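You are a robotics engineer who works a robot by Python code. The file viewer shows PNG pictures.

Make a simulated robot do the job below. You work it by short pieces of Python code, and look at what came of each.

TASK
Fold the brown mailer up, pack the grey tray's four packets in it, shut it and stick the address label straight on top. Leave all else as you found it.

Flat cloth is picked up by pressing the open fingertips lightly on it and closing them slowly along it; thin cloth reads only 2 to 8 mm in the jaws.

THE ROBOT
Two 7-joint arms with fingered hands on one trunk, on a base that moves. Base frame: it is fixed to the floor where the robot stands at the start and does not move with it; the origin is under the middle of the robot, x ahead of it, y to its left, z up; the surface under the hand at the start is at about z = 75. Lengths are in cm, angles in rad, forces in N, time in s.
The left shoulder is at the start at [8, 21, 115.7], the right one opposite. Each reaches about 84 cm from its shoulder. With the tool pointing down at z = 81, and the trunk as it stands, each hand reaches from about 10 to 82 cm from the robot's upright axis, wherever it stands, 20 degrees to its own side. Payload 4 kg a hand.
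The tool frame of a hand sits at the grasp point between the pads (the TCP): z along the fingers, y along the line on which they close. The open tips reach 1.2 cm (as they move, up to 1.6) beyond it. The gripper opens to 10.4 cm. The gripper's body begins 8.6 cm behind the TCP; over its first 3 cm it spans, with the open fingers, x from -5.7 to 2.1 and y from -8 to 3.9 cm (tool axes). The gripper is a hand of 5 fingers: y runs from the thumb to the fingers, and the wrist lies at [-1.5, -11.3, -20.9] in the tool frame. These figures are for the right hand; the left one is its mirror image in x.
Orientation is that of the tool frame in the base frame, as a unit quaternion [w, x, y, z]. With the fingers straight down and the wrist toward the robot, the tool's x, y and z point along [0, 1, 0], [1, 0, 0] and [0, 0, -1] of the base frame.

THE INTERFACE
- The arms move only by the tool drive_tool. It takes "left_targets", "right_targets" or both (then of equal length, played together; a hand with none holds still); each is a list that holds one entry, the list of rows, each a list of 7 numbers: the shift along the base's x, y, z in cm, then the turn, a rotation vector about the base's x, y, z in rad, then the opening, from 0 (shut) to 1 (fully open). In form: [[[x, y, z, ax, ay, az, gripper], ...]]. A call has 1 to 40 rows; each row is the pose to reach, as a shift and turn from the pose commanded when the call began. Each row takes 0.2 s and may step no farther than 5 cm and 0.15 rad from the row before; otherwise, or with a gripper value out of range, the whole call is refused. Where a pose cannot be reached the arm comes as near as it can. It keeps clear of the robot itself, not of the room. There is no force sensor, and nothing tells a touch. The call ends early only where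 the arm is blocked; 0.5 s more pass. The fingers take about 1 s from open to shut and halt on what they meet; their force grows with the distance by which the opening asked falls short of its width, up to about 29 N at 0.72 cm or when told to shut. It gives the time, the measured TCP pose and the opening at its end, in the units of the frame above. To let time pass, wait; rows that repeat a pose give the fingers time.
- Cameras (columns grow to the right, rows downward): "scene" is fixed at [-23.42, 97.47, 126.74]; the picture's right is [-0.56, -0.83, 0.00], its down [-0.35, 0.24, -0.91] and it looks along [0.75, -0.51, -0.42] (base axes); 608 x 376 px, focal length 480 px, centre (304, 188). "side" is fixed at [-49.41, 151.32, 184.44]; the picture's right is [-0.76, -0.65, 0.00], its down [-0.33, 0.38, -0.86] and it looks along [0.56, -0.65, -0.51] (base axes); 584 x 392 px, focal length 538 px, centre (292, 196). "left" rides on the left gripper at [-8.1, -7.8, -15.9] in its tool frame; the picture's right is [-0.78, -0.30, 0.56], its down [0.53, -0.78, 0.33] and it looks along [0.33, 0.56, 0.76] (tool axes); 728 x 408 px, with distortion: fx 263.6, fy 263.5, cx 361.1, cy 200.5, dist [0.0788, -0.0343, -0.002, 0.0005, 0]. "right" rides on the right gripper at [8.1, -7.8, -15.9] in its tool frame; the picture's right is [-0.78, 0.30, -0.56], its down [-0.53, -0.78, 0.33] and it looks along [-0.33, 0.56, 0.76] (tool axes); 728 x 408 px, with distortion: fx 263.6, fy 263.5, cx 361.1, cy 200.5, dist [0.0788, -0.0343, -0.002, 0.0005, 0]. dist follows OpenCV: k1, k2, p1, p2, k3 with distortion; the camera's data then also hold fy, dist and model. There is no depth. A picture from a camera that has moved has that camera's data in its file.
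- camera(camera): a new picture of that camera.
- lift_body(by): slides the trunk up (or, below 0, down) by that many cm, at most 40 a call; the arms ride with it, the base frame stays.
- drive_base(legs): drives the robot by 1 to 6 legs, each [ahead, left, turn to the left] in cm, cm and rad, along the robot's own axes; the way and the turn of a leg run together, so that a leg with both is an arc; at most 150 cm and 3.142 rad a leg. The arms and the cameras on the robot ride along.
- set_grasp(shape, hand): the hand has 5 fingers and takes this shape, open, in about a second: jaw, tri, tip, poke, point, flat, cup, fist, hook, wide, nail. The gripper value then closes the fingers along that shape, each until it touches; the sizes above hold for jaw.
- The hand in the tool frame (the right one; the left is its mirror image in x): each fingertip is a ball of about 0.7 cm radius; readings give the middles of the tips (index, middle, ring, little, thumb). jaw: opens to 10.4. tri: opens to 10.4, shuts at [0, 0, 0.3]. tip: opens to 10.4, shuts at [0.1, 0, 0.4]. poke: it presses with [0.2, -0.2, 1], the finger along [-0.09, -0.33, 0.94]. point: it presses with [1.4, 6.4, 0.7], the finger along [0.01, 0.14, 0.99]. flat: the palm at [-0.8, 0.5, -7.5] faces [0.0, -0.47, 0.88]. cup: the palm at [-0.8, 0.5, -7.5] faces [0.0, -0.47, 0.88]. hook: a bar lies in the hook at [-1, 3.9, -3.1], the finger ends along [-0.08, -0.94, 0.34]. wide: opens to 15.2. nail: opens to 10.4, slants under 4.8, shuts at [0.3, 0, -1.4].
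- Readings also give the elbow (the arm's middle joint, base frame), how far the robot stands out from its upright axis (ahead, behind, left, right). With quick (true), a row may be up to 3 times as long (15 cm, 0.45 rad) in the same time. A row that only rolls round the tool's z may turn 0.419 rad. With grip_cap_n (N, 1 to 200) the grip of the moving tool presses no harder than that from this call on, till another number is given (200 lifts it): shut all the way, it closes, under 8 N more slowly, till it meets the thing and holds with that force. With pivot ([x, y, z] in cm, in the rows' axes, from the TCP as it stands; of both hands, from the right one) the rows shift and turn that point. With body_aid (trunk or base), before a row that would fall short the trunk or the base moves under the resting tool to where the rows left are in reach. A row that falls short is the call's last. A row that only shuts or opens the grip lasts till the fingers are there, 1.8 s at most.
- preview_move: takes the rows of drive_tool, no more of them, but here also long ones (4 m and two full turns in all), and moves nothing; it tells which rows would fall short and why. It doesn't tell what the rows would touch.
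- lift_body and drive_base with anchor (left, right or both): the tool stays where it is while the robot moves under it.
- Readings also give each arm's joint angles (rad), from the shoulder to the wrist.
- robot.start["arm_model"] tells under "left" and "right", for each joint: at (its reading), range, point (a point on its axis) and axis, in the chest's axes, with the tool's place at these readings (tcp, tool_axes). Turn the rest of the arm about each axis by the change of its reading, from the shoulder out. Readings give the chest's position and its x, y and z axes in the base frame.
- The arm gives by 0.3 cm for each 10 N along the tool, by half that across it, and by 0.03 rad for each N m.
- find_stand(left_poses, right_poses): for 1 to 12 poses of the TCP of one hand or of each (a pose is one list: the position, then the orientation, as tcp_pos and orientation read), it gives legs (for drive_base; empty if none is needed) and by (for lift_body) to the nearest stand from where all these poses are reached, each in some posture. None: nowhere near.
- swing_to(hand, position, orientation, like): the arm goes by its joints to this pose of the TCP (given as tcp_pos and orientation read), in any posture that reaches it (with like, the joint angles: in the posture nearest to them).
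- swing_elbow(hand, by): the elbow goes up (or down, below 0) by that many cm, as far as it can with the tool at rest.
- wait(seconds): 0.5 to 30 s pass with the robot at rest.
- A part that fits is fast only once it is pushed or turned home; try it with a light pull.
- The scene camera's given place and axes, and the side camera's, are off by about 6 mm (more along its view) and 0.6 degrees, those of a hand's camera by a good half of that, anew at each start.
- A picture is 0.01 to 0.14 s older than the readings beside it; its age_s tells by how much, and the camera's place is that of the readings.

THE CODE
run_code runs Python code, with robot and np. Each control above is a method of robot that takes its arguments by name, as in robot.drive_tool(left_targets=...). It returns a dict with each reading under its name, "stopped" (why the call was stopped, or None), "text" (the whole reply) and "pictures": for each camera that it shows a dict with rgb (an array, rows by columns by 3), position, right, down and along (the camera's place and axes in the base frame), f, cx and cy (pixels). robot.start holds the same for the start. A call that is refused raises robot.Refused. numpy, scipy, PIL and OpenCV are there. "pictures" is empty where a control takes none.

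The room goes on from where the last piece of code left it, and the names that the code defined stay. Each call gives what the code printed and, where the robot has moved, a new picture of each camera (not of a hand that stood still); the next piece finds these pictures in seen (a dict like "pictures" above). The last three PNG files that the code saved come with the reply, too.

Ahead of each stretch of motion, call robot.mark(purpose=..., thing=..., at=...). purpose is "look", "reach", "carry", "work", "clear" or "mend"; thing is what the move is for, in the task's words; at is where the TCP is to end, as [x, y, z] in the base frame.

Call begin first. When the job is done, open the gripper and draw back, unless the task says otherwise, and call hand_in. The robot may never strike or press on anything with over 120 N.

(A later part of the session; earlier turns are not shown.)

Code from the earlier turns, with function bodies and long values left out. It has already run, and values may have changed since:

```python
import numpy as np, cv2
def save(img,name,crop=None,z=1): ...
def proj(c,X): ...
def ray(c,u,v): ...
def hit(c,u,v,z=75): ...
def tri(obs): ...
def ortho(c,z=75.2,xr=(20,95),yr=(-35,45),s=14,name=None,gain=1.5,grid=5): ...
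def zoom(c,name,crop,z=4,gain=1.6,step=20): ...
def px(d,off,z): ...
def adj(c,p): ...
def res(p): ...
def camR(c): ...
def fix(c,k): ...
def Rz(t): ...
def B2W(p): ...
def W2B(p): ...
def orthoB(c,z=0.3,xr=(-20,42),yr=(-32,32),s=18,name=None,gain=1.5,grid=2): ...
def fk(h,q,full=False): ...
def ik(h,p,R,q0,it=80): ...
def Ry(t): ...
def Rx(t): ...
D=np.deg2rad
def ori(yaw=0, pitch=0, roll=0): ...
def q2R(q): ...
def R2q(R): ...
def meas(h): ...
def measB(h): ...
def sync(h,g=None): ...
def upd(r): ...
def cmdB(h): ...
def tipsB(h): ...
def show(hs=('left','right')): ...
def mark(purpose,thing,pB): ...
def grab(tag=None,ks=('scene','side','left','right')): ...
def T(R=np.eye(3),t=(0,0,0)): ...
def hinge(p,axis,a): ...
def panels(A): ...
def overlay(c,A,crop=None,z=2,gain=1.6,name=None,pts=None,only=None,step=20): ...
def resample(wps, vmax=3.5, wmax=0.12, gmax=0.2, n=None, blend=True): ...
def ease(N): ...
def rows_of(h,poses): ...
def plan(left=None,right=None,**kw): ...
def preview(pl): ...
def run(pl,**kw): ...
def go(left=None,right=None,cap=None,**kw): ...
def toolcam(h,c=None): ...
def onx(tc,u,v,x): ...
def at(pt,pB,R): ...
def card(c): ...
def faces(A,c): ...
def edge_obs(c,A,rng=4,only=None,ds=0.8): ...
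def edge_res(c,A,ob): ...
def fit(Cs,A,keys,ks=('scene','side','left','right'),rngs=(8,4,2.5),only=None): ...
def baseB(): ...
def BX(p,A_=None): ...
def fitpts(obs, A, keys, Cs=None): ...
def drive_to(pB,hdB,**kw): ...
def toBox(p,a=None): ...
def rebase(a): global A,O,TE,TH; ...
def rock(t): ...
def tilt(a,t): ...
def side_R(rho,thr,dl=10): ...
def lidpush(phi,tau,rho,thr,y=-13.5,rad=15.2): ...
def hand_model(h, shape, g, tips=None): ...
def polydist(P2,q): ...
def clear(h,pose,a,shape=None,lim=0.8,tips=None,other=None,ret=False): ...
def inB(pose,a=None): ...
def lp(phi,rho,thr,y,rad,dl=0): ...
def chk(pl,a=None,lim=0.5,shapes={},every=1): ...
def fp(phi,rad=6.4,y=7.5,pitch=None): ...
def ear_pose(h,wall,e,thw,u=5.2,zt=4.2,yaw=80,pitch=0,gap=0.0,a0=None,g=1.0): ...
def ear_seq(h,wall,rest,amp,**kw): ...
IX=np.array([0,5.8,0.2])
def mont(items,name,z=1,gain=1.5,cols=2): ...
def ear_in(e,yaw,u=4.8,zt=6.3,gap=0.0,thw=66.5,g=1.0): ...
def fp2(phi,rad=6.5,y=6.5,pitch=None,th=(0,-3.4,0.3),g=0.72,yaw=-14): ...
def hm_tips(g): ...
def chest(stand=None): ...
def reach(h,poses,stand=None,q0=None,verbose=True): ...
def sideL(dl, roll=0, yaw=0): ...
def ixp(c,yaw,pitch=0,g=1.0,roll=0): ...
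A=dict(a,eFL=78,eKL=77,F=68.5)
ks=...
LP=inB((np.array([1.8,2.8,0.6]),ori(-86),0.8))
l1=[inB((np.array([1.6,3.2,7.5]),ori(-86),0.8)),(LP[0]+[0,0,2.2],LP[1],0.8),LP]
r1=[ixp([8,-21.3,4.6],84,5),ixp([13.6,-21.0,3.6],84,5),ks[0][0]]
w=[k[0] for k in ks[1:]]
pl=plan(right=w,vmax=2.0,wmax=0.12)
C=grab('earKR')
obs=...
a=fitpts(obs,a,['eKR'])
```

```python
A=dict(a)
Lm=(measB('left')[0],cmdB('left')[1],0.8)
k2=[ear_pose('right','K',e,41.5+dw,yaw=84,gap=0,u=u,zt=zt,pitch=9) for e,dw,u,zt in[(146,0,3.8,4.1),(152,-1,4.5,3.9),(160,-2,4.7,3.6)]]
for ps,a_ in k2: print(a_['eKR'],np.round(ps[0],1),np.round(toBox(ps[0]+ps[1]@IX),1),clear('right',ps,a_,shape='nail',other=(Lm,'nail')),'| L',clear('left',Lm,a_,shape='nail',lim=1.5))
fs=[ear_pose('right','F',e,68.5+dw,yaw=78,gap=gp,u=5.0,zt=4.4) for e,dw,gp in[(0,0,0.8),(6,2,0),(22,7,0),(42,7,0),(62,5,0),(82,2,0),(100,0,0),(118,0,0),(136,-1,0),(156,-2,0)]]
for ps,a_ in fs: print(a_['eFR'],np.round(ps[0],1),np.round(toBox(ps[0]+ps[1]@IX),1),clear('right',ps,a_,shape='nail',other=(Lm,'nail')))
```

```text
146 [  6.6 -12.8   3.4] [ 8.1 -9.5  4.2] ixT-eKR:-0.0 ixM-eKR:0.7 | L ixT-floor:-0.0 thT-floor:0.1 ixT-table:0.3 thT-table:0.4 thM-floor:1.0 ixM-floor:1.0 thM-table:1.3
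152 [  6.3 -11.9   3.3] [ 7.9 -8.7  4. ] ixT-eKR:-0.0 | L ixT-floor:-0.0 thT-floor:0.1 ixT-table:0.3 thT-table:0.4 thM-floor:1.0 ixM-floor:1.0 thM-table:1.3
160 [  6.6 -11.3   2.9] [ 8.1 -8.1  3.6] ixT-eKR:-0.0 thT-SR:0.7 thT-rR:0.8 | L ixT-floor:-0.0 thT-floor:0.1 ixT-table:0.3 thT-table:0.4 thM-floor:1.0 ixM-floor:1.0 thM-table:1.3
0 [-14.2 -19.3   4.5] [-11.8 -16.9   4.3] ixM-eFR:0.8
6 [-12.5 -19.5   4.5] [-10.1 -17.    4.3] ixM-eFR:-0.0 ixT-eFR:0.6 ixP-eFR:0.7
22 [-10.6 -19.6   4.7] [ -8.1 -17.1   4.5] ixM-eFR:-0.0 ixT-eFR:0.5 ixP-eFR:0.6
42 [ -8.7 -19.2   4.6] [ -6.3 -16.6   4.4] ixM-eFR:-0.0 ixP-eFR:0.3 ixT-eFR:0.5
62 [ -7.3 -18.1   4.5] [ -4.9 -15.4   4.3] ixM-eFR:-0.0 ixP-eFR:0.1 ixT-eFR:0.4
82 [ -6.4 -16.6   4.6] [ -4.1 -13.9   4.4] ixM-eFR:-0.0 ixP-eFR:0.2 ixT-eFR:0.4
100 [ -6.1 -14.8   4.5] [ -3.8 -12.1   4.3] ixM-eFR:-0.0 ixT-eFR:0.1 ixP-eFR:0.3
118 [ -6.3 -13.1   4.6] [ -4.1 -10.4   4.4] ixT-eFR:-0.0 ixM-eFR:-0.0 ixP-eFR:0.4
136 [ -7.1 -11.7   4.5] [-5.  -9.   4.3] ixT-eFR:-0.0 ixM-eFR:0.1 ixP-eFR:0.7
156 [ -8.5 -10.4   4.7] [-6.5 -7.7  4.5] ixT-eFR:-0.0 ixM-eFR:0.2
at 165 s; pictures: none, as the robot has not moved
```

```python
pl=plan(right=[k[0] for k in k2],vmax=1.2); mark('work','mailer back right ear',k2[-1][0][0]); r=run(pl)
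C1=grab('earKR2')
w=[ixp([6.2,-10.8,4.6],84,7),ixp([4.8,-14,5],84,5),ixp([1.5,-18.5,5],82,2),ixp([-6,-21.4,4.8],79),ixp([-11.6,-21.2,4.4],78),fs[0][0]]
pl=plan(right=w,vmax=3.4); print(len(pl['right'])); chk(pl,dict(A,eKR=85),lim=0.5,shapes={'left':'nail'})
mark('reach','mailer front right ear',w[-1][0]); r=run(pl); show(['right'])
C=grab('beforeFR')
a=fit(C,dict(A,eKR=82),['dx','dy','yaw','K','lid'],ks=('scene','side'),rngs=(4,2.5))
overlay(C['left'],a,z=2,name='o_left.png'); overlay(C['right'],a,z=2,name='o_right.png')
```

```text
11
0  R[5.7, -12.5, 3.4] mdP-eKR:-0.5 mdM-eKR:-0.5 rgP-eKR:0.3 rgM-eKR:0.4
1  R[4.2, -15.0, 4.2] ixM-eKR:-0.5 ixT-eKR:-0.3 ixP-eKR:0.0
right nail tcpB [-14.06 -19.26   4.49] err [ 0.11  0.07 -0.04] rot err [0.002 0.004 0.005] w 9.83
   tips tool [[-0.04, 5.87, 0.15], [-0.95, -0.33, -4.69], [-2.48, -0.76, -5.52], [-3.6, -0.9, -6.16], [0.01, -5.85, 0.13]]
   tips B [[-12.62, -13.57, 4.35], [-13.2, -19.82, 9.18], [-11.82, -20.6, 10.0], [-10.76, -21.01, 10.63], [-15.47, -24.93, 4.35]]
   q [0.314, -0.555, 0.021, 2.159, 0.644, -1.452, -1.353] elbowB [-45.2 -30.9  22.4]
base [-42.7 -13.2] 0.332 chest z 121.69 t 170.6
{'dx': -0.37, 'dy': 2.81, 'yaw': -2.06, 'K': 41.37, 'lid': 3.95} {'scene': (219, 0.26), 'side': (201, 0.23)}
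at 171 s; pictures: scene, right, left, side, o_left.png, o_right.png
```

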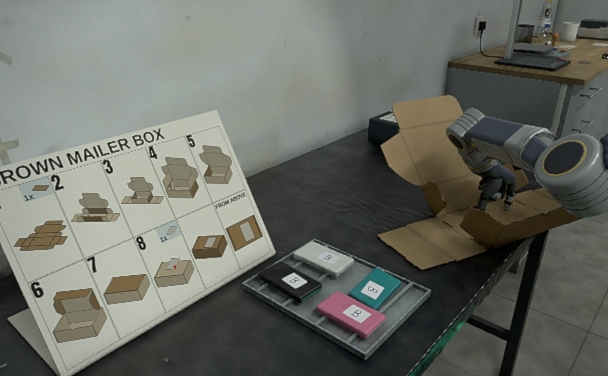

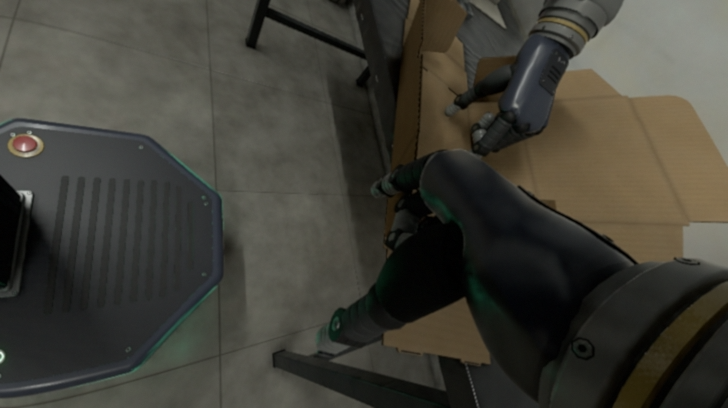

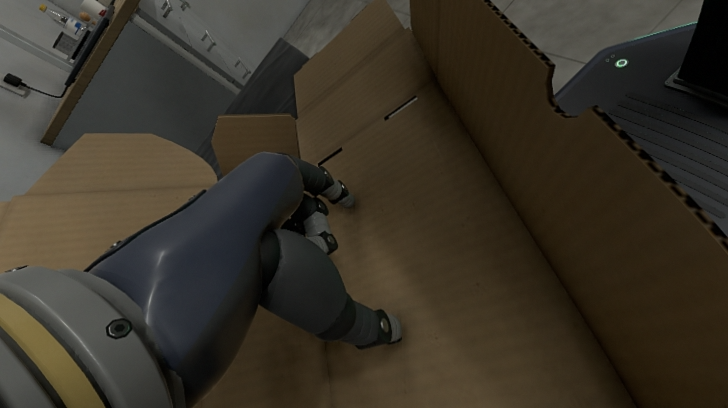

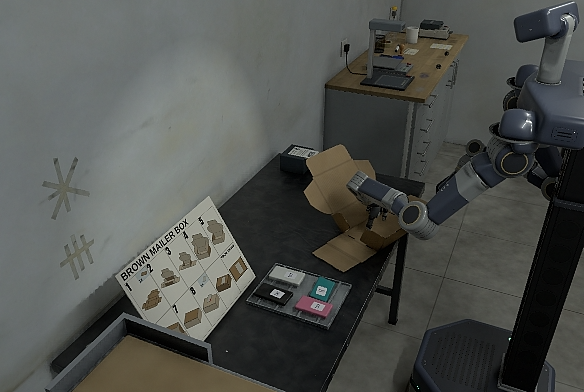

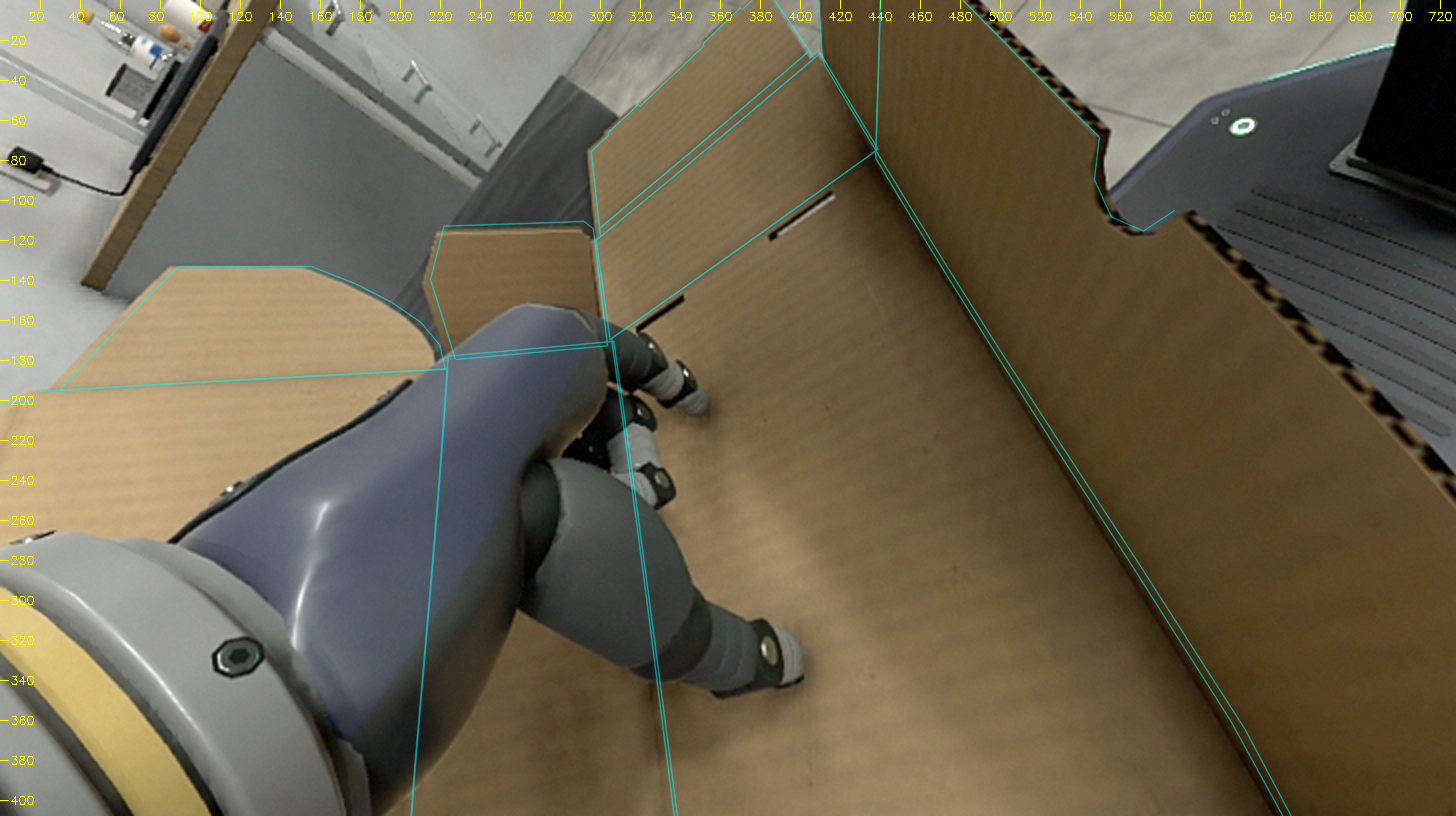

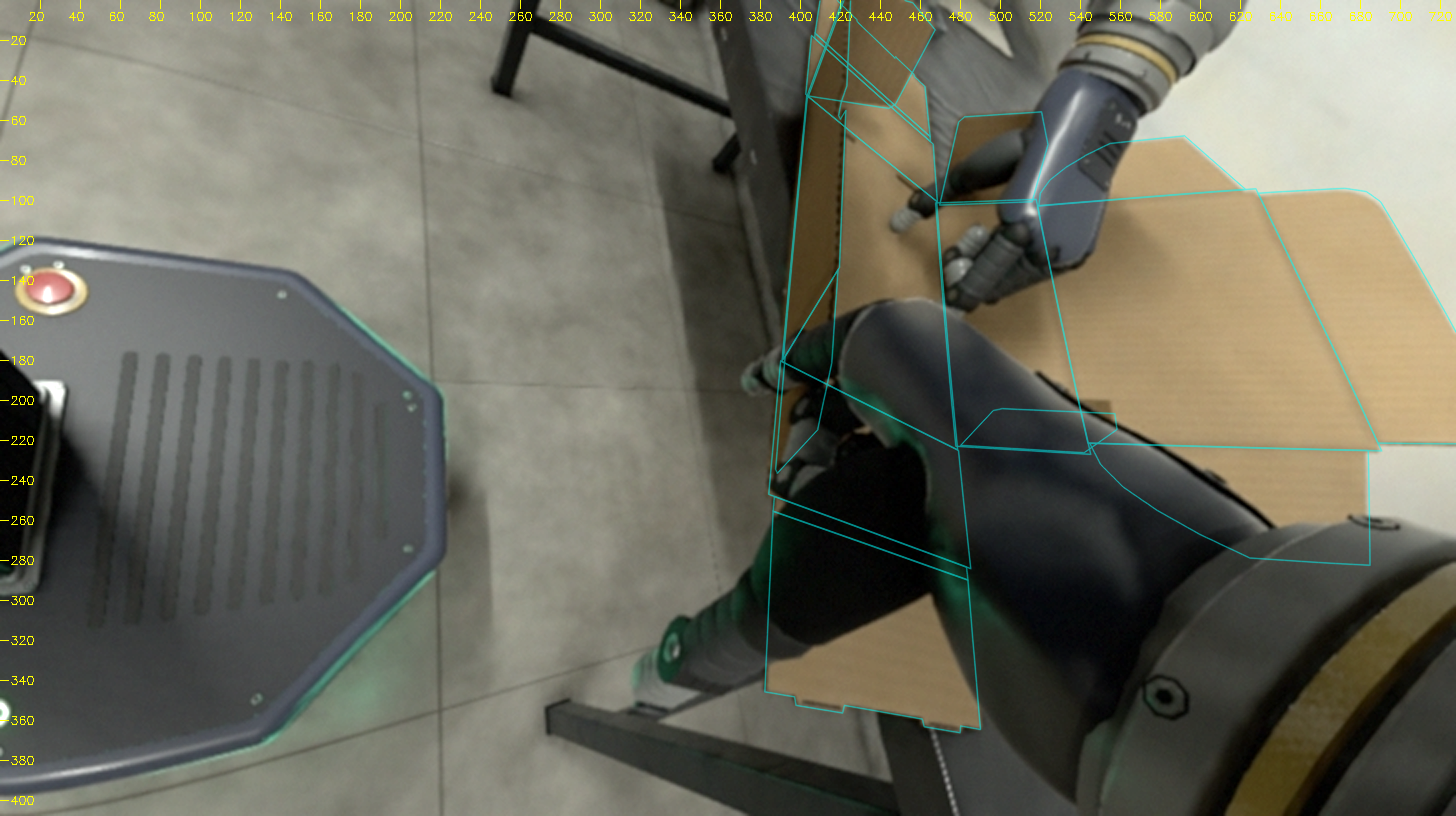

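```python
A=dict(a,eKR=87)
show(['left'])
w=[f_[0] for f_ in fs[1:]]
pl=plan(right=w,vmax=2.0,wmax=0.12); print(len(pl['right']))
mark('work','mailer front right ear',w[-1][0])
r=run(pl); show()
C=grab('earFR')
a=dict(A,eFR=155,F=68)
a=fit(C,a,['dx','dy','yaw','K','lid'],ks=('scene','side'),rngs=(6,4,2.5))
overlay(C['left'],a,z=2,name='o_left.png'); overlay(C['right'],a,z=2,name='o_right.png')
```

```text
left tip tcpB [1.96 2.55 1.28] err [ 0.19 -0.06  0.68] rot err [-0.004 -0.002  0.001] w 8.4
   tips tool [[0.04, 4.92, 0.4], [0.94, -0.41, -4.76], [2.44, -0.72, -5.45], [3.59, -0.83, -6.22], [-0.02, -5.07, 0.39]]
   tips B [[2.34, -2.36, 0.9], [2.86, 3.04, 6.04], [4.34, 3.45, 6.73], [5.47, 3.65, 7.5], [1.6, 7.61, 0.87]]
   q [0.307, 0.794, -1.182, 1.004, 1.375, -1.246, -1.393] elbowB [-26.   23.4  25. ]
base [-42.7 -13.2] 0.332 chest z 121.69 t 170.6
10
left tip tcpB [1.99 2.58 1.29] err [ 0.22 -0.03  0.69] rot err [-0.004 -0.002  0.001] w 8.53
   tips tool [[-0.01, 4.92, 0.42], [0.94, -0.41, -4.76], [2.44, -0.72, -5.45], [3.59, -0.83, -6.22], [-0.02, -5.07, 0.39]]
   tips B [[2.32, -2.33, 0.89], [2.89, 3.07, 6.05], [4.36, 3.49, 6.74], [5.5, 3.68, 7.51], [1.63, 7.64, 0.88]]
   q [0.307, 0.794, -1.182, 1.004, 1.377, -1.25, -1.395] elbowB [-26.   23.4  25. ]
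right nail tcpB [ -8.38 -10.42   4.79] err [ 0.16 -0.06  0.09] rot err [0.002 0.002 0.001] w 10.42
   tips tool [[-0.04, 5.89, 0.16], [-0.95, -0.33, -4.69], [-2.48, -0.76, -5.52], [-3.6, -0.9, -6.16], [0.05, -5.99, 0.2]]
   tips B [[-6.91, -4.72, 4.64], [-7.53, -10.98, 9.48], [-6.15, -11.77, 10.3], [-5.1, -12.18, 10.94], [-9.89, -16.22, 4.58]]
   q [0.15, -0.248, -0.216, 2.0, 0.468, -1.37, -0.942] elbowB [-36.9 -32.4  18.1]
base [-42.7 -13.2] 0.332 chest z 121.69 t 173.1
{'dx': -0.37, 'dy': 2.8, 'yaw': -2.04, 'K': 41.7, 'lid': 3.47} {'scene': (213, 0.29), 'side': (195, 0.21)}
at 173 s; pictures: scene, right, side, o_left.png, o_right.png
```

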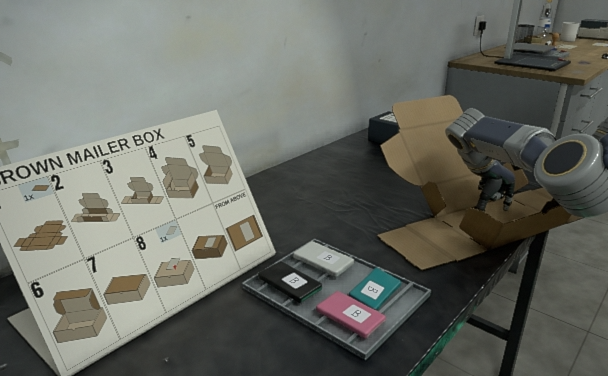

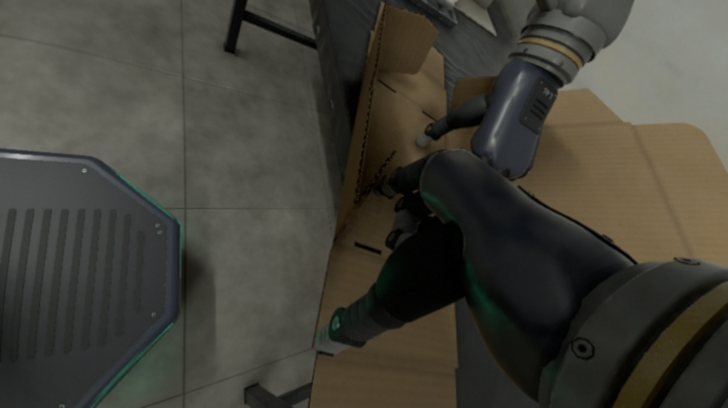

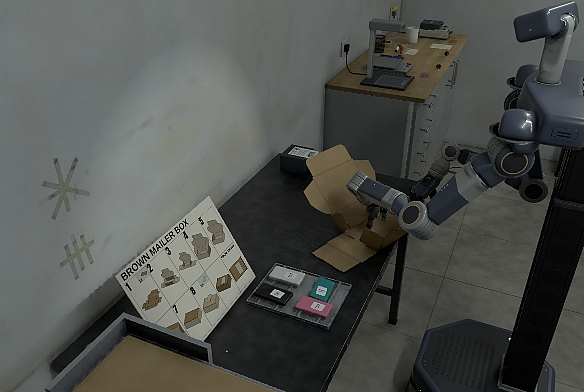

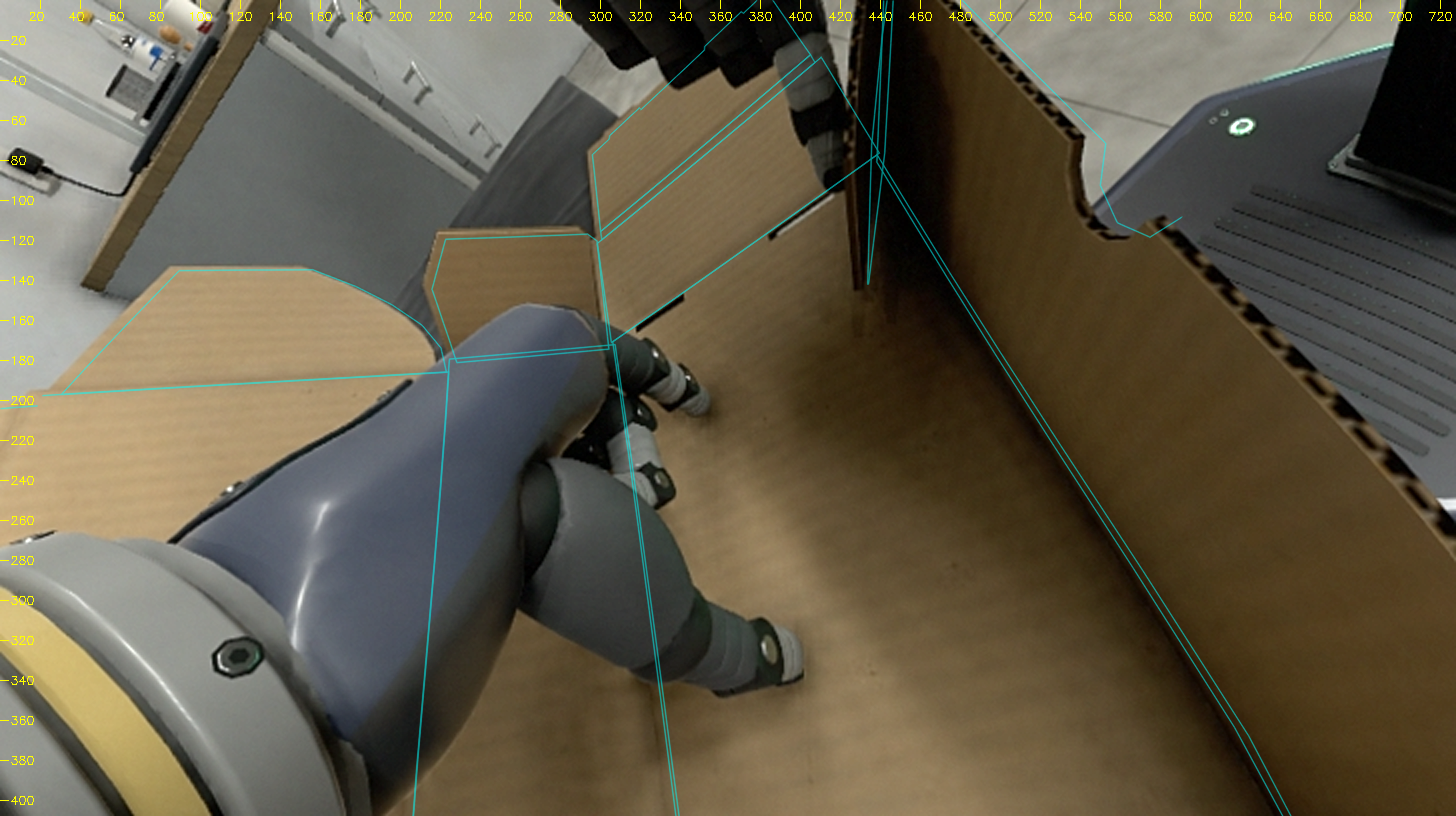

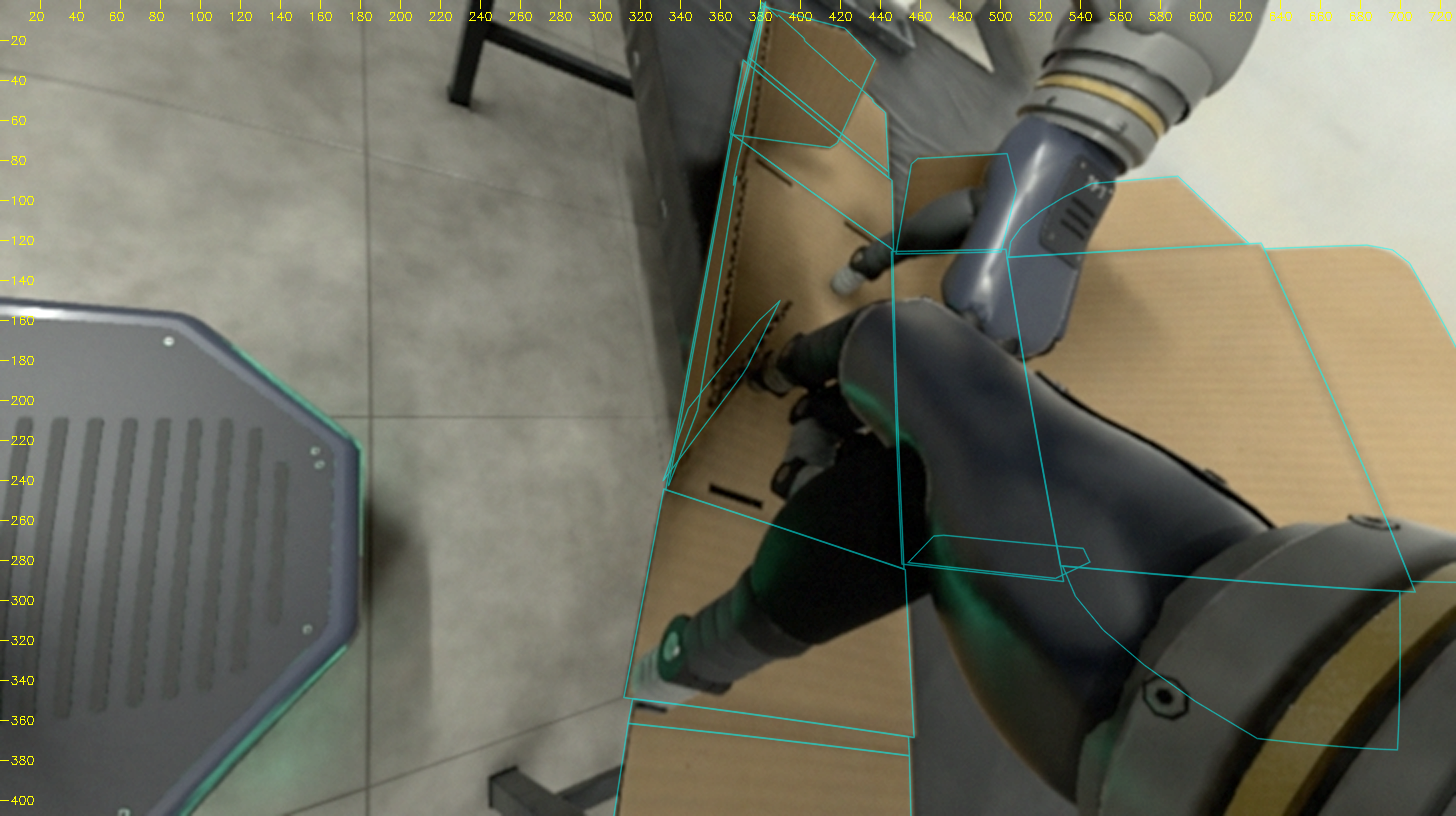

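```python
A=dict(a,eFR=84,F=70)
THR=np.array([0.1,-2.9,-1.48])
def sp(phi,rad=15.0,x=-3.2,pitch=30,yaw=84,off=0.92,side=-1):
    u=np.array([0,side*np.cos(D(phi)),np.sin(D(phi))]); n=np.array([0,-side*np.sin(D(phi)),np.cos(D(phi))])
    c=np.array([x,side*12.15,0.15])+u*rad-n*off
    R=ori(-side*yaw,pitch); return inB((at(THR*[-side,1,1],c,R),R,0.42))
Lm=(measB('left')[0],cmdB('left')[1],0.8)
pre=[ixp([-4.0,-10.8,5.2],78),ixp([-3.2,-14.5,6.0],79,6),inB((np.array([-3.2,-25.5,5.5]),ori(82,20),0.6)),sp(0,18.2,off=-0.5),sp(0,17.6,off=1.3),sp(0,15.0,off=1.3)]
for ps in pre: print(np.round(ps[0],1),clear('right',ps,A,shape='nail',other=(Lm,'nail')))
lift=[(p,sp(p,rad=r_,pitch=pt)) for p,r_,pt in[(0,15,30),(10,15,30),(25,14.9,30),(45,14.8,28),(65,14.8,26),(85,14.8,24),(100,14.8,22),(112,14.8,22),(124,14.8,22)]]
for p,ps in lift:
    a_=dict(A,SR=p,eFR=max(84,p),eKR=max(87,p))
    print(p,np.round(ps[0],1),clear('right',ps,a_,shape='nail',other=(Lm,'nail')),'| L',clear('left',Lm,a_,shape='nail',lim=2.0).replace('floor','f').replace('table','t')[-60:], {k:round(v,1) for k,v in clear('left',Lm,a_,shape='nail',lim=2.0,ret=True).items() if k[1] not in('floor','table')})
reach('right',pre[2:]+[l[1] for l in lift])
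```

```text
[ -6.2 -13.5   5.4] mdP-eFR:0.4 mdM-eFR:0.4
[ -5.4 -17.2   5.6] 
[ -4.5 -22.6   5.5] 
[ -4.1 -24.2   0.8] 
[ -4.1 -23.6  -1. ] ixT-IR:0.6
[ -4. -21.  -1.] thM-IR:0.4 thP-IR:0.4 thT-IR:0.4 ixT-IR:0.6
0 [ -4.  -21.   -0.6] thM-IR:0.0 thT-IR:0.1 thP-IR:0.3 | L  thT-f:0.1 ixT-t:0.3 thT-t:0.4 thM-f:1.0 ixM-f:1.0 thM-t:1.3 {}
10 [ -4.  -20.9   2. ] thT-IR:0.1 thM-IR:0.2 thP-IR:0.6 | L  thT-f:0.1 ixT-t:0.3 thT-t:0.4 thM-f:1.0 ixM-f:1.0 thM-t:1.3 {}
25 [ -3.9 -19.9   5.8] thT-IR:0.1 thM-IR:0.5 | L  thT-f:0.1 ixT-t:0.3 thT-t:0.4 thM-f:1.0 ixM-f:1.0 thM-t:1.3 {}
45 [ -3.8 -17.1  10. ] thT-IR:0.1 | L  thT-f:0.1 ixT-t:0.3 thT-t:0.4 thM-f:1.0 ixM-f:1.0 thM-t:1.3 {}
65 [ -3.7 -13.1  13.1] thT-IR:0.1 | L  thT-f:0.1 ixT-t:0.3 thT-t:0.4 thM-f:1.0 ixM-f:1.0 thM-t:1.3 {}
85 [-3.5 -8.2 14.6] thT-IR:0.1 | L  thT-f:0.1 ixT-t:0.3 thT-t:0.4 thM-f:1.0 ixM-f:1.0 thM-t:1.3 {}
100 [-3.4 -4.4 14.6] thT-IR:0.1 | L  thT-f:0.1 ixT-t:0.3 thT-t:0.4 thM-f:1.0 ixM-f:1.0 thM-t:1.3 {}
112 [-3.3 -1.3 13.9] thT-IR:0.1 | L  thT-f:0.1 ixT-t:0.3 thT-t:0.4 thM-f:1.0 ixM-f:1.0 thM-t:1.3 {}
124 [-3.2  1.5 12.6] thT-IR:0.1 ixM-other:wrist:2.8 | L thT-f:0.1 ixT-t:0.3 thT-t:0.4 thM-f:1.0 ixM-f:1.0 ixP-IR:1.3 {('ixP', 'eKR'): np.float64(1.9), ('ixM', 'eKR'): np.float64(1.9), ('ixP', 'SR'): np.float64(1.5), ('ixM', 'SR'): np.float64(1.5), ('ixP', 'rR'): np.float64(1.5), ('ixM', 'rR'): np.float64(1.5), ('ixP', 'IR'): np.float64(1.3), ('ixM', 'IR'): np.float64(1.7), ('mdP', 'IR'): np.float64(1.4), ('rgP', 'IR'): np.float64(1.7), ('palm', 'IR'): np.float64(1.4)}
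r [ -4.5 -22.6   5.5] err 0.02 q [ 0.4  -0.14  0.32  1.77  1.04 -1.78 -1.62] margin 0.23@6 elbow [-34. -29.  17.]
r [ -4.1 -24.2   0.8] err 0.00 q [ 0.45 -0.05  0.42  1.43  1.1  -1.85 -1.91] margin 0.15@6 elbow [-31. -29.  17.]
r [ -4.1 -23.6  -1. ] err 0.00 q [ 0.44 -0.05  0.4   1.37  1.09 -1.81 -1.95] margin 0.20@6 elbow [-31. -29.  17.]
r [ -4. -21.  -1.] err 0.00 q [ 0.4  -0.09  0.34  1.4   1.14 -1.72 -1.91] margin 0.29@6 elbow [-32. -29.  17.]
r [ -4.  -21.   -0.6] err 0.00 q [ 0.4  -0.09  0.34  1.42  1.14 -1.72 -1.9 ] margin 0.29@6 elbow [-32. -29.  17.]
r [ -4.  -20.9   2. ] err 0.00 q [ 0.4  -0.1   0.34  1.52  1.16 -1.75 -1.82] margin 0.26@6 elbow [-33. -29.  17.]
r [ -3.9 -19.9   5.8] err 0.00 q [ 0.39 -0.12  0.32  1.65  1.19 -1.77 -1.69] margin 0.24@6 elbow [-33. -30.  17.]
r [ -3.8 -17.1  10. ] err 0.01 q [ 0.34 -0.13  0.25  1.83  1.18 -1.72 -1.49] margin 0.29@6 elbow [-34. -30.  17.]
r [ -3.7 -13.1  13.1] err 0.01 q [ 0.26 -0.11  0.15  1.95  1.11 -1.63 -1.3 ] margin 0.38@6 elbow [-33. -31.  17.]
r [-3.5 -8.2 14.6] err 0.01 q [ 0.17 -0.07  0.03  1.99  1.   -1.51 -1.13] margin 0.50@6 elbow [-32. -31.  17.]
r [-3.4 -4.4 14.6] err 0.00 q [ 0.08 -0.01 -0.06  1.96  0.89 -1.41 -1.  ] margin 0.60@6 elbow [-30. -31.  17.]
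r [-3.3 -1.3 13.9] err 0.00 q [ 0.03  0.02 -0.12  1.91  0.84 -1.32 -0.95] margin 0.65@4 elbow [-29. -31.  17.]
r [-3.2  1.5 12.6] err 0.00 q [-0.02  0.04 -0.17  1.84  0.81 -1.22 -0.92] margin 0.73@4 elbow [-28. -31.  17.]
at 173 s; pictures: none, as the robot has not moved
```

```python
pl=plan(right=pre[:4]+[sp(0,17.7,off=1.25)],vmax=3.2,gmax=0.16); print(len(pl['right']))
chk(pl,A,lim=0.5,shapes={'left':'nail'})
mark('reach','mailer right side wall',pre[5][0]); r=run(pl); show(['right'])
C=grab('hookR')
a=fit(C,A,['dx','dy','yaw','K','lid'],ks=('scene','side'),rngs=(4,2.5))
overlay(C['left'],a,z=2,name='o_left.png'); overlay(C['right'],a,z=2,name='o_right.png',pts=tipsB('right')[[0,4]])
```

```text
9
0  R[-7.7, -11.5, 4.9] mdM-eFR:-0.8 mdP-eFR:-0.6 rgP-eFR:-0.6 rgM-eFR:-0.6
1  R[-6.4, -13.9, 5.3] ixM-eFR:0.4 ixT-eFR:0.4 ixP-eFR:0.5
2  R[-5.6, -16.3, 5.5] ixM-eFR:-0.0 ixT-eFR:0.1
right nail tcpB [ -3.89 -23.67  -0.81] err [0.19 0.04 0.12] rot err [ 0.003  0.002 -0.   ] w 4.29
   tips tool [[0.23, 2.32, -1.5], [-0.92, -0.37, -4.89], [-2.47, -0.68, -5.74], [-3.61, -0.78, -6.27], [0.12, -2.69, -1.29]]
   tips B [[-3.94, -22.4, 1.65], [-3.36, -26.55, 3.23], [-1.92, -27.45, 3.81], [-0.84, -27.96, 4.21], [-4.43, -26.59, -1.05]]
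   q [0.501, -0.049, 0.356, 1.374, 1.093, -1.817, -1.955] elbowB [-31.  -29.1  16.9]
base [-42.7 -13.2] 0.332 chest z 121.69 t 175.3
{'dx': -0.38, 'dy': 2.82, 'yaw': -2.03, 'K': 41.83, 'lid': 3.3} {'scene': (212, 0.24), 'side': (200, 0.2)}
at 175 s; pictures: scene, right, side, o_left.png, o_right.png
```

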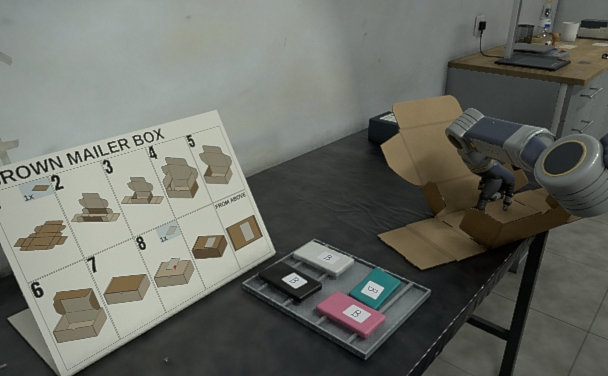

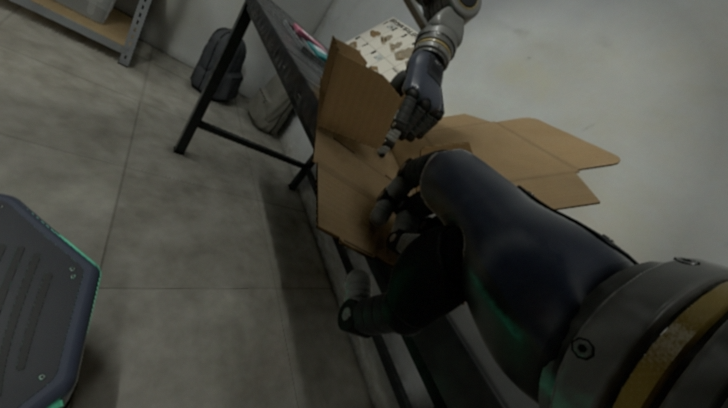

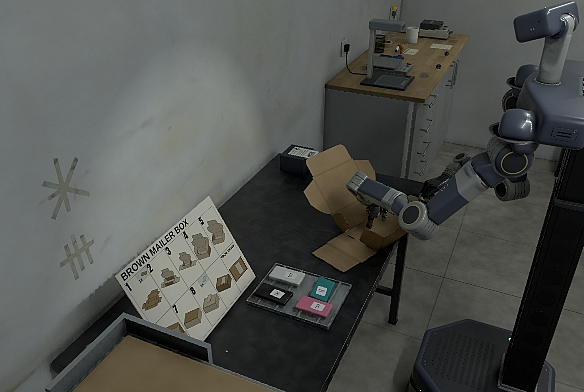

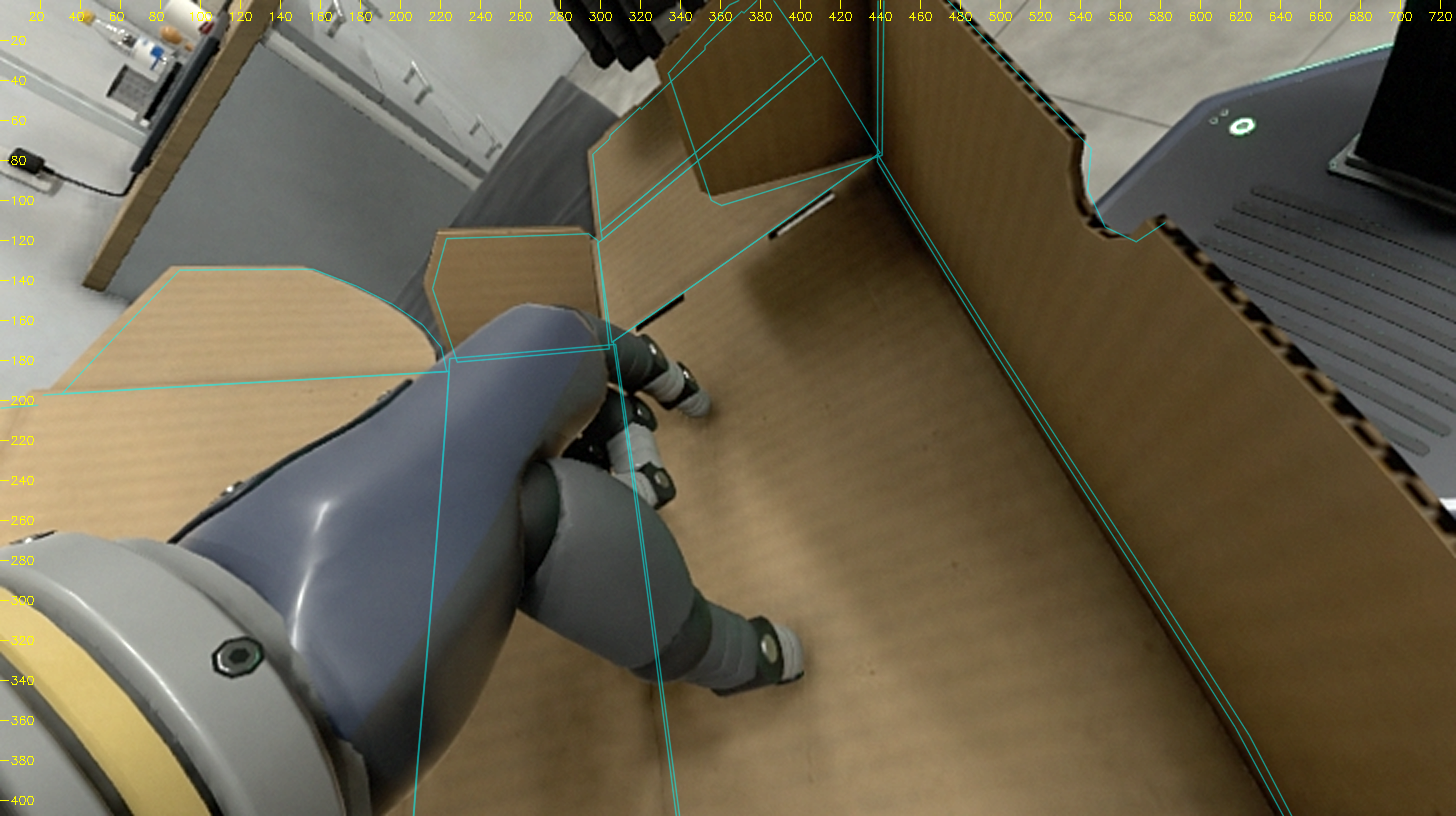

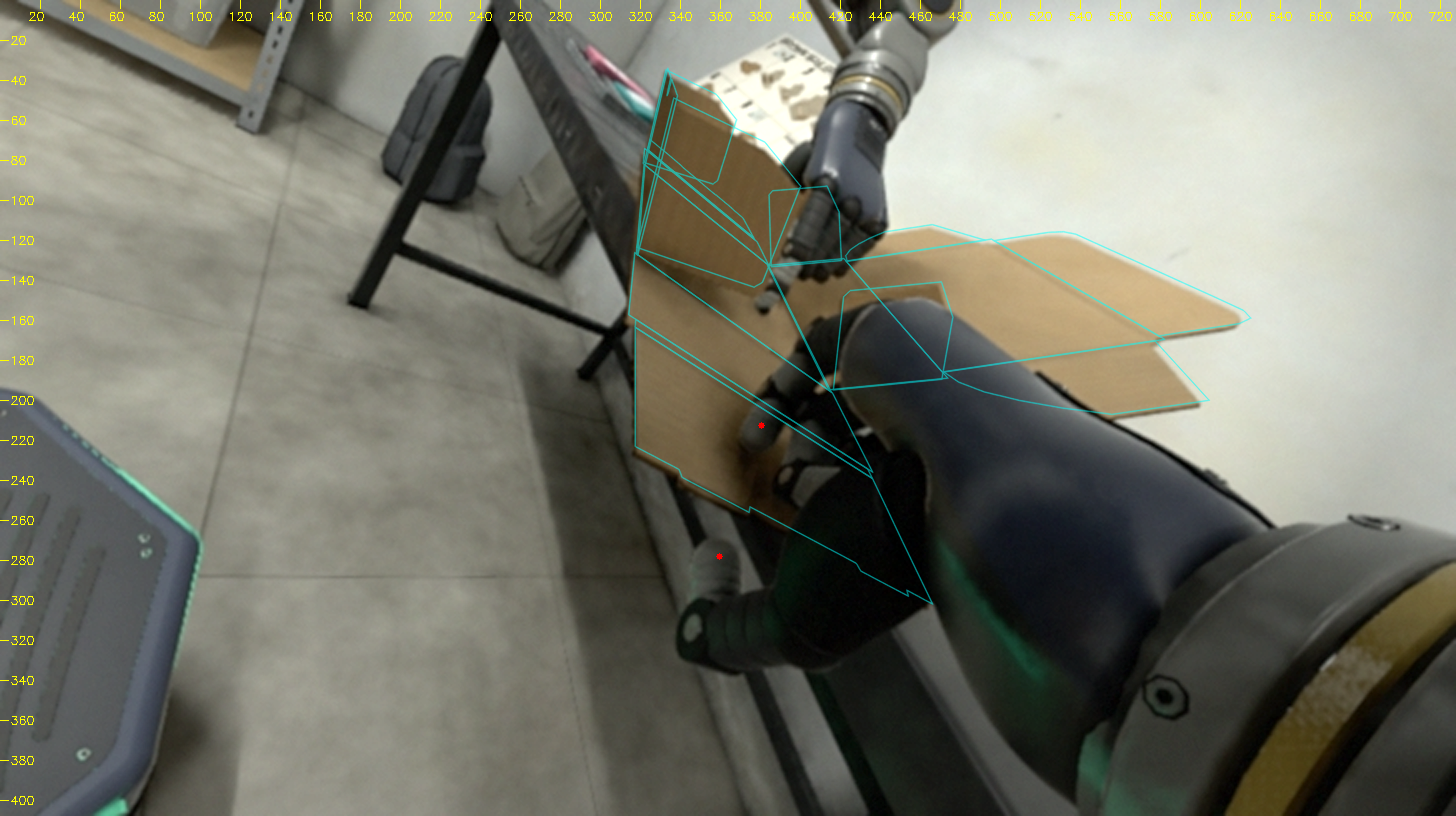

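```python
A=dict(a,eFR=80,eKR=85,F=70.5)
THR=np.array([0.12,-2.7,-1.3])
w=[sp(0,15.0,off=1.25)]+[sp(p,rad=r_,pitch=pt) for p,r_,pt in[(4,14.9,30),(12,14.9,30),(25,14.8,30),(45,14.8,28),(65,14.8,26),(85,14.8,24),(100,14.8,22),(112,14.8,22)]]
pl=plan(right=w,vmax=2.4,blend=True); print(len(pl['right']))
for ps in pl['right'][:5]: print(np.round(toBox(ps[0]+ps[1]@THR),2))
```

```text
15
[ -3.19 -28.48  -1.13]
[ -3.2  -27.38   0.12]
[ -3.2  -26.82   2.04]
[ -3.2  -26.3    4.21]
[ -3.2  -25.42   6.28]
at 175 s; pictures: none, as the robot has not moved
```

```python
def plan_from(start,wps,**kw):
    f_,Tt=resample([start]+list(wps),**kw); N=max(1,int(np.ceil(Tt)))
    if N>=4: N+=1
    return [f_(s) for s in ease(N)]
rows=[sp(0,16.3,off=1.25),sp(0,15.05,off=1.2)]+plan_from(sp(0,15.05,off=1.2),w[1:],vmax=2.4)
pl={'right':rows}; print(len(rows))
mark('work','mailer right side wall',rows[-1][0]); r=run(pl); show()
C=grab('liftR')
a=dict(A,SR=112,eFR=112,eKR=112)
a=fit(C,a,['dx','dy','yaw','K','lid'],ks=('scene','side'),rngs=(6,4,2.5))
overlay(C['left'],a,z=2,name='o_left.png'); overlay(C['right'],a,z=2,name='o_right.png')
```

```text
16
left tip tcpB [2.   2.61 1.31] err [ 0.23 -0.    0.71] rot err [ 0.    -0.004  0.001] w 8.34
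   tips tool [[0.05, 4.93, 0.39], [0.94, -0.41, -4.76], [2.44, -0.72, -5.45], [3.59, -0.83, -6.22], [-0.01, -4.94, 0.25]]
   tips B [[2.38, -2.3, 0.92], [2.89, 3.08, 6.07], [4.36, 3.49, 6.77], [5.5, 3.68, 7.54], [1.66, 7.54, 1.06]]
   q [0.309, 0.796, -1.183, 1.007, 1.372, -1.248, -1.391] elbowB [-26.   23.4  25. ]
right nail tcpB [-3.27 -1.6  14.02] err [ 0.04 -0.02 -0.  ] rot err [-0.002  0.002  0.   ] w 4.33
   tips tool [[0.09, 2.87, -1.41], [-0.89, -0.33, -4.73], [-2.44, -0.75, -5.49], [-3.61, -0.82, -6.19], [0.09, -2.91, -1.54]]
   tips B [[-3.06, 0.53, 16.4], [-2.67, -3.77, 18.28], [-1.23, -4.66, 18.83], [-0.11, -5.14, 19.45], [-3.81, -4.83, 14.36]]
   q [0.072, 0.01, -0.161, 1.923, 0.843, -1.325, -0.949] elbowB [-29.4 -31.1  16.8]
base [-42.7 -13.2] 0.332 chest z 121.69 t 179.1
{'dx': -0.35, 'dy': 2.81, 'yaw': -1.96, 'K': 42.62, 'lid': 3.2} {'scene': (193, 0.27), 'side': (203, 0.22)}
at 179 s; pictures: scene, right, side, o_left.png, o_right.png
```

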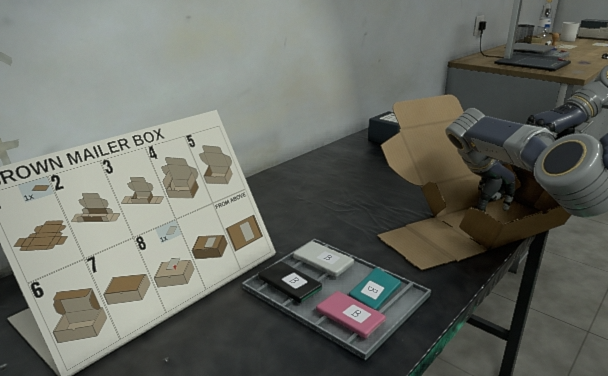

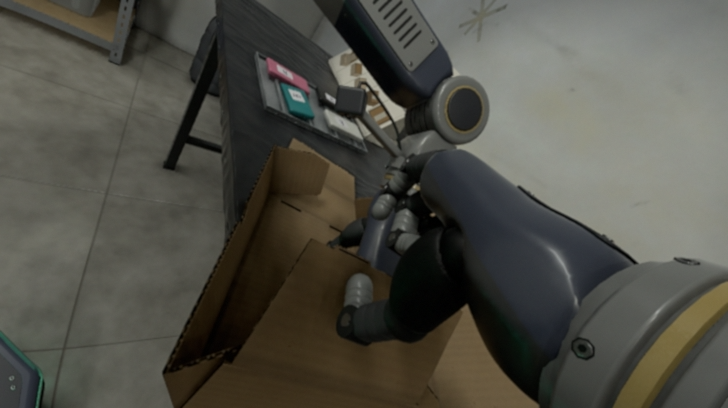

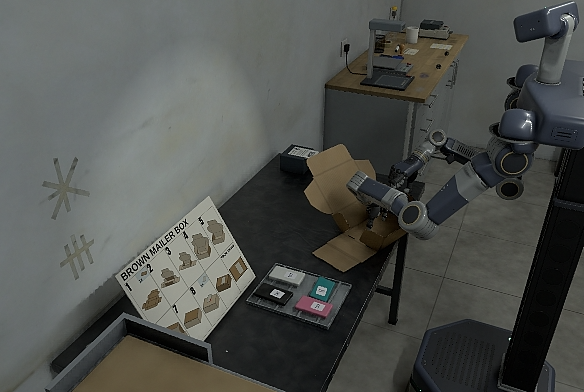

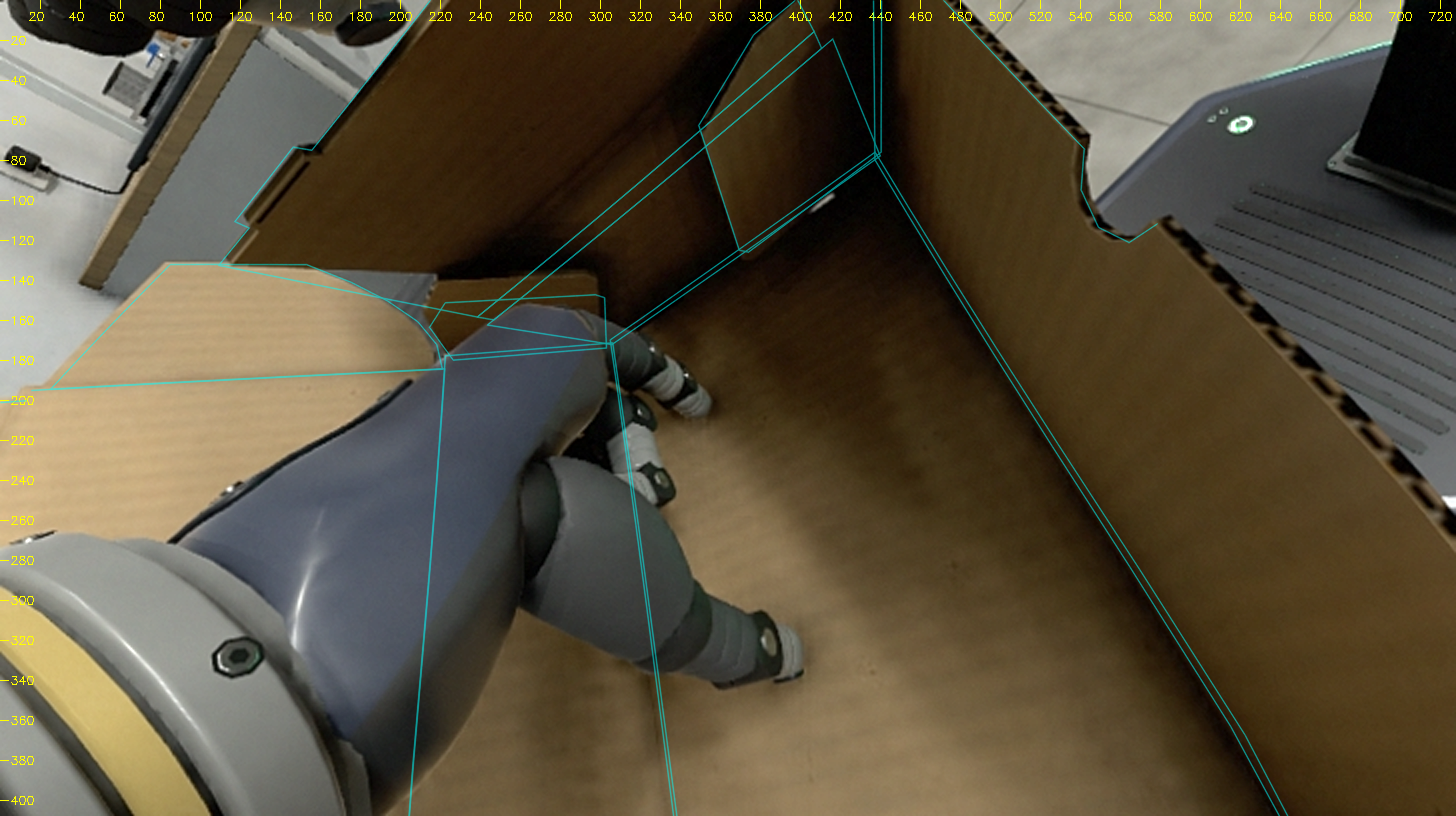

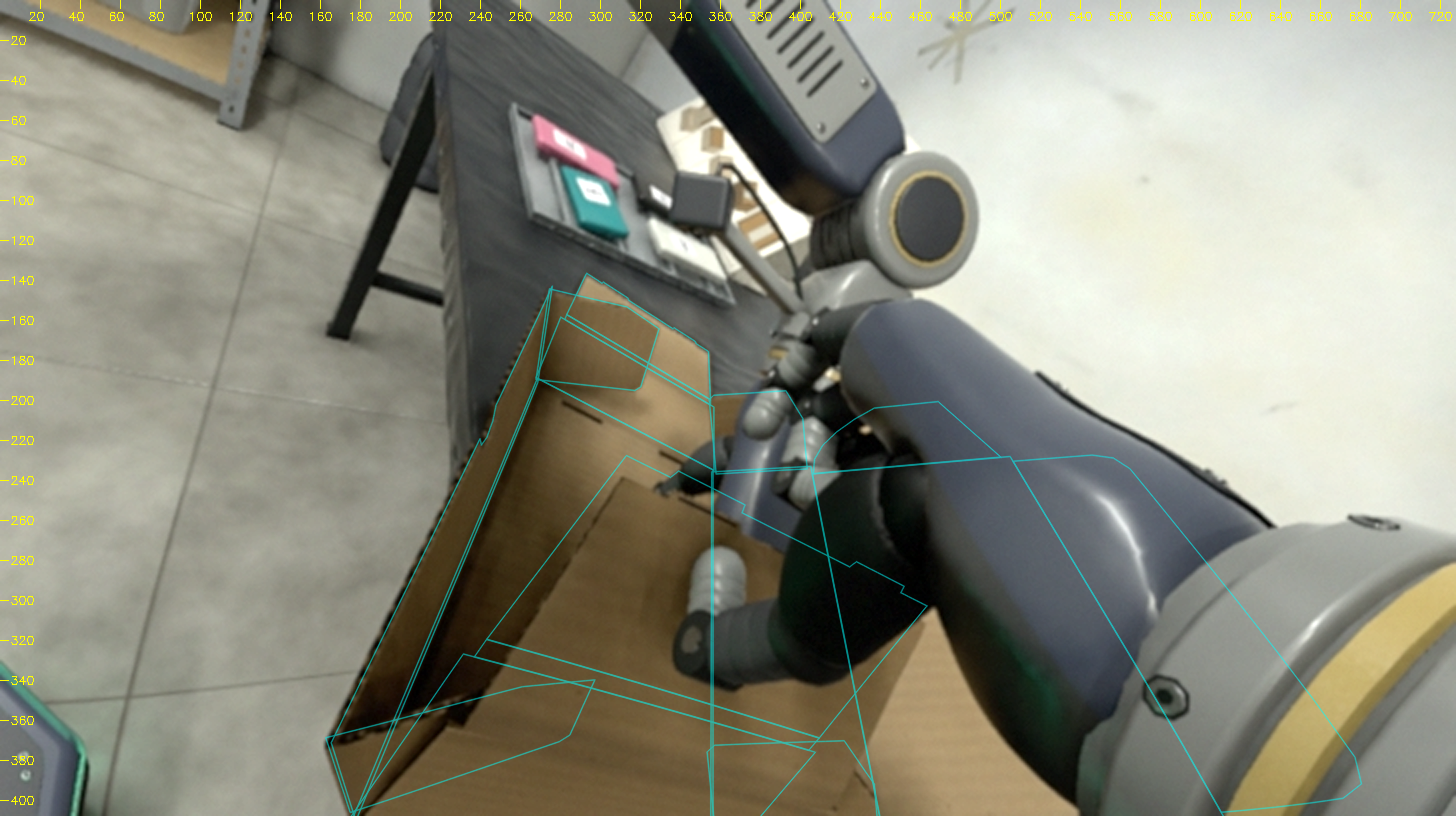

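```python
zoom(C['right'],'z1.png',(150,220,450,408),z=5,gain=2.0)
zoom(C['left'],'z2.png',(90,0,450,200),z=4,gain=2.6)
```

```text
at 179 s; pictures: z1.png, z2.png
```

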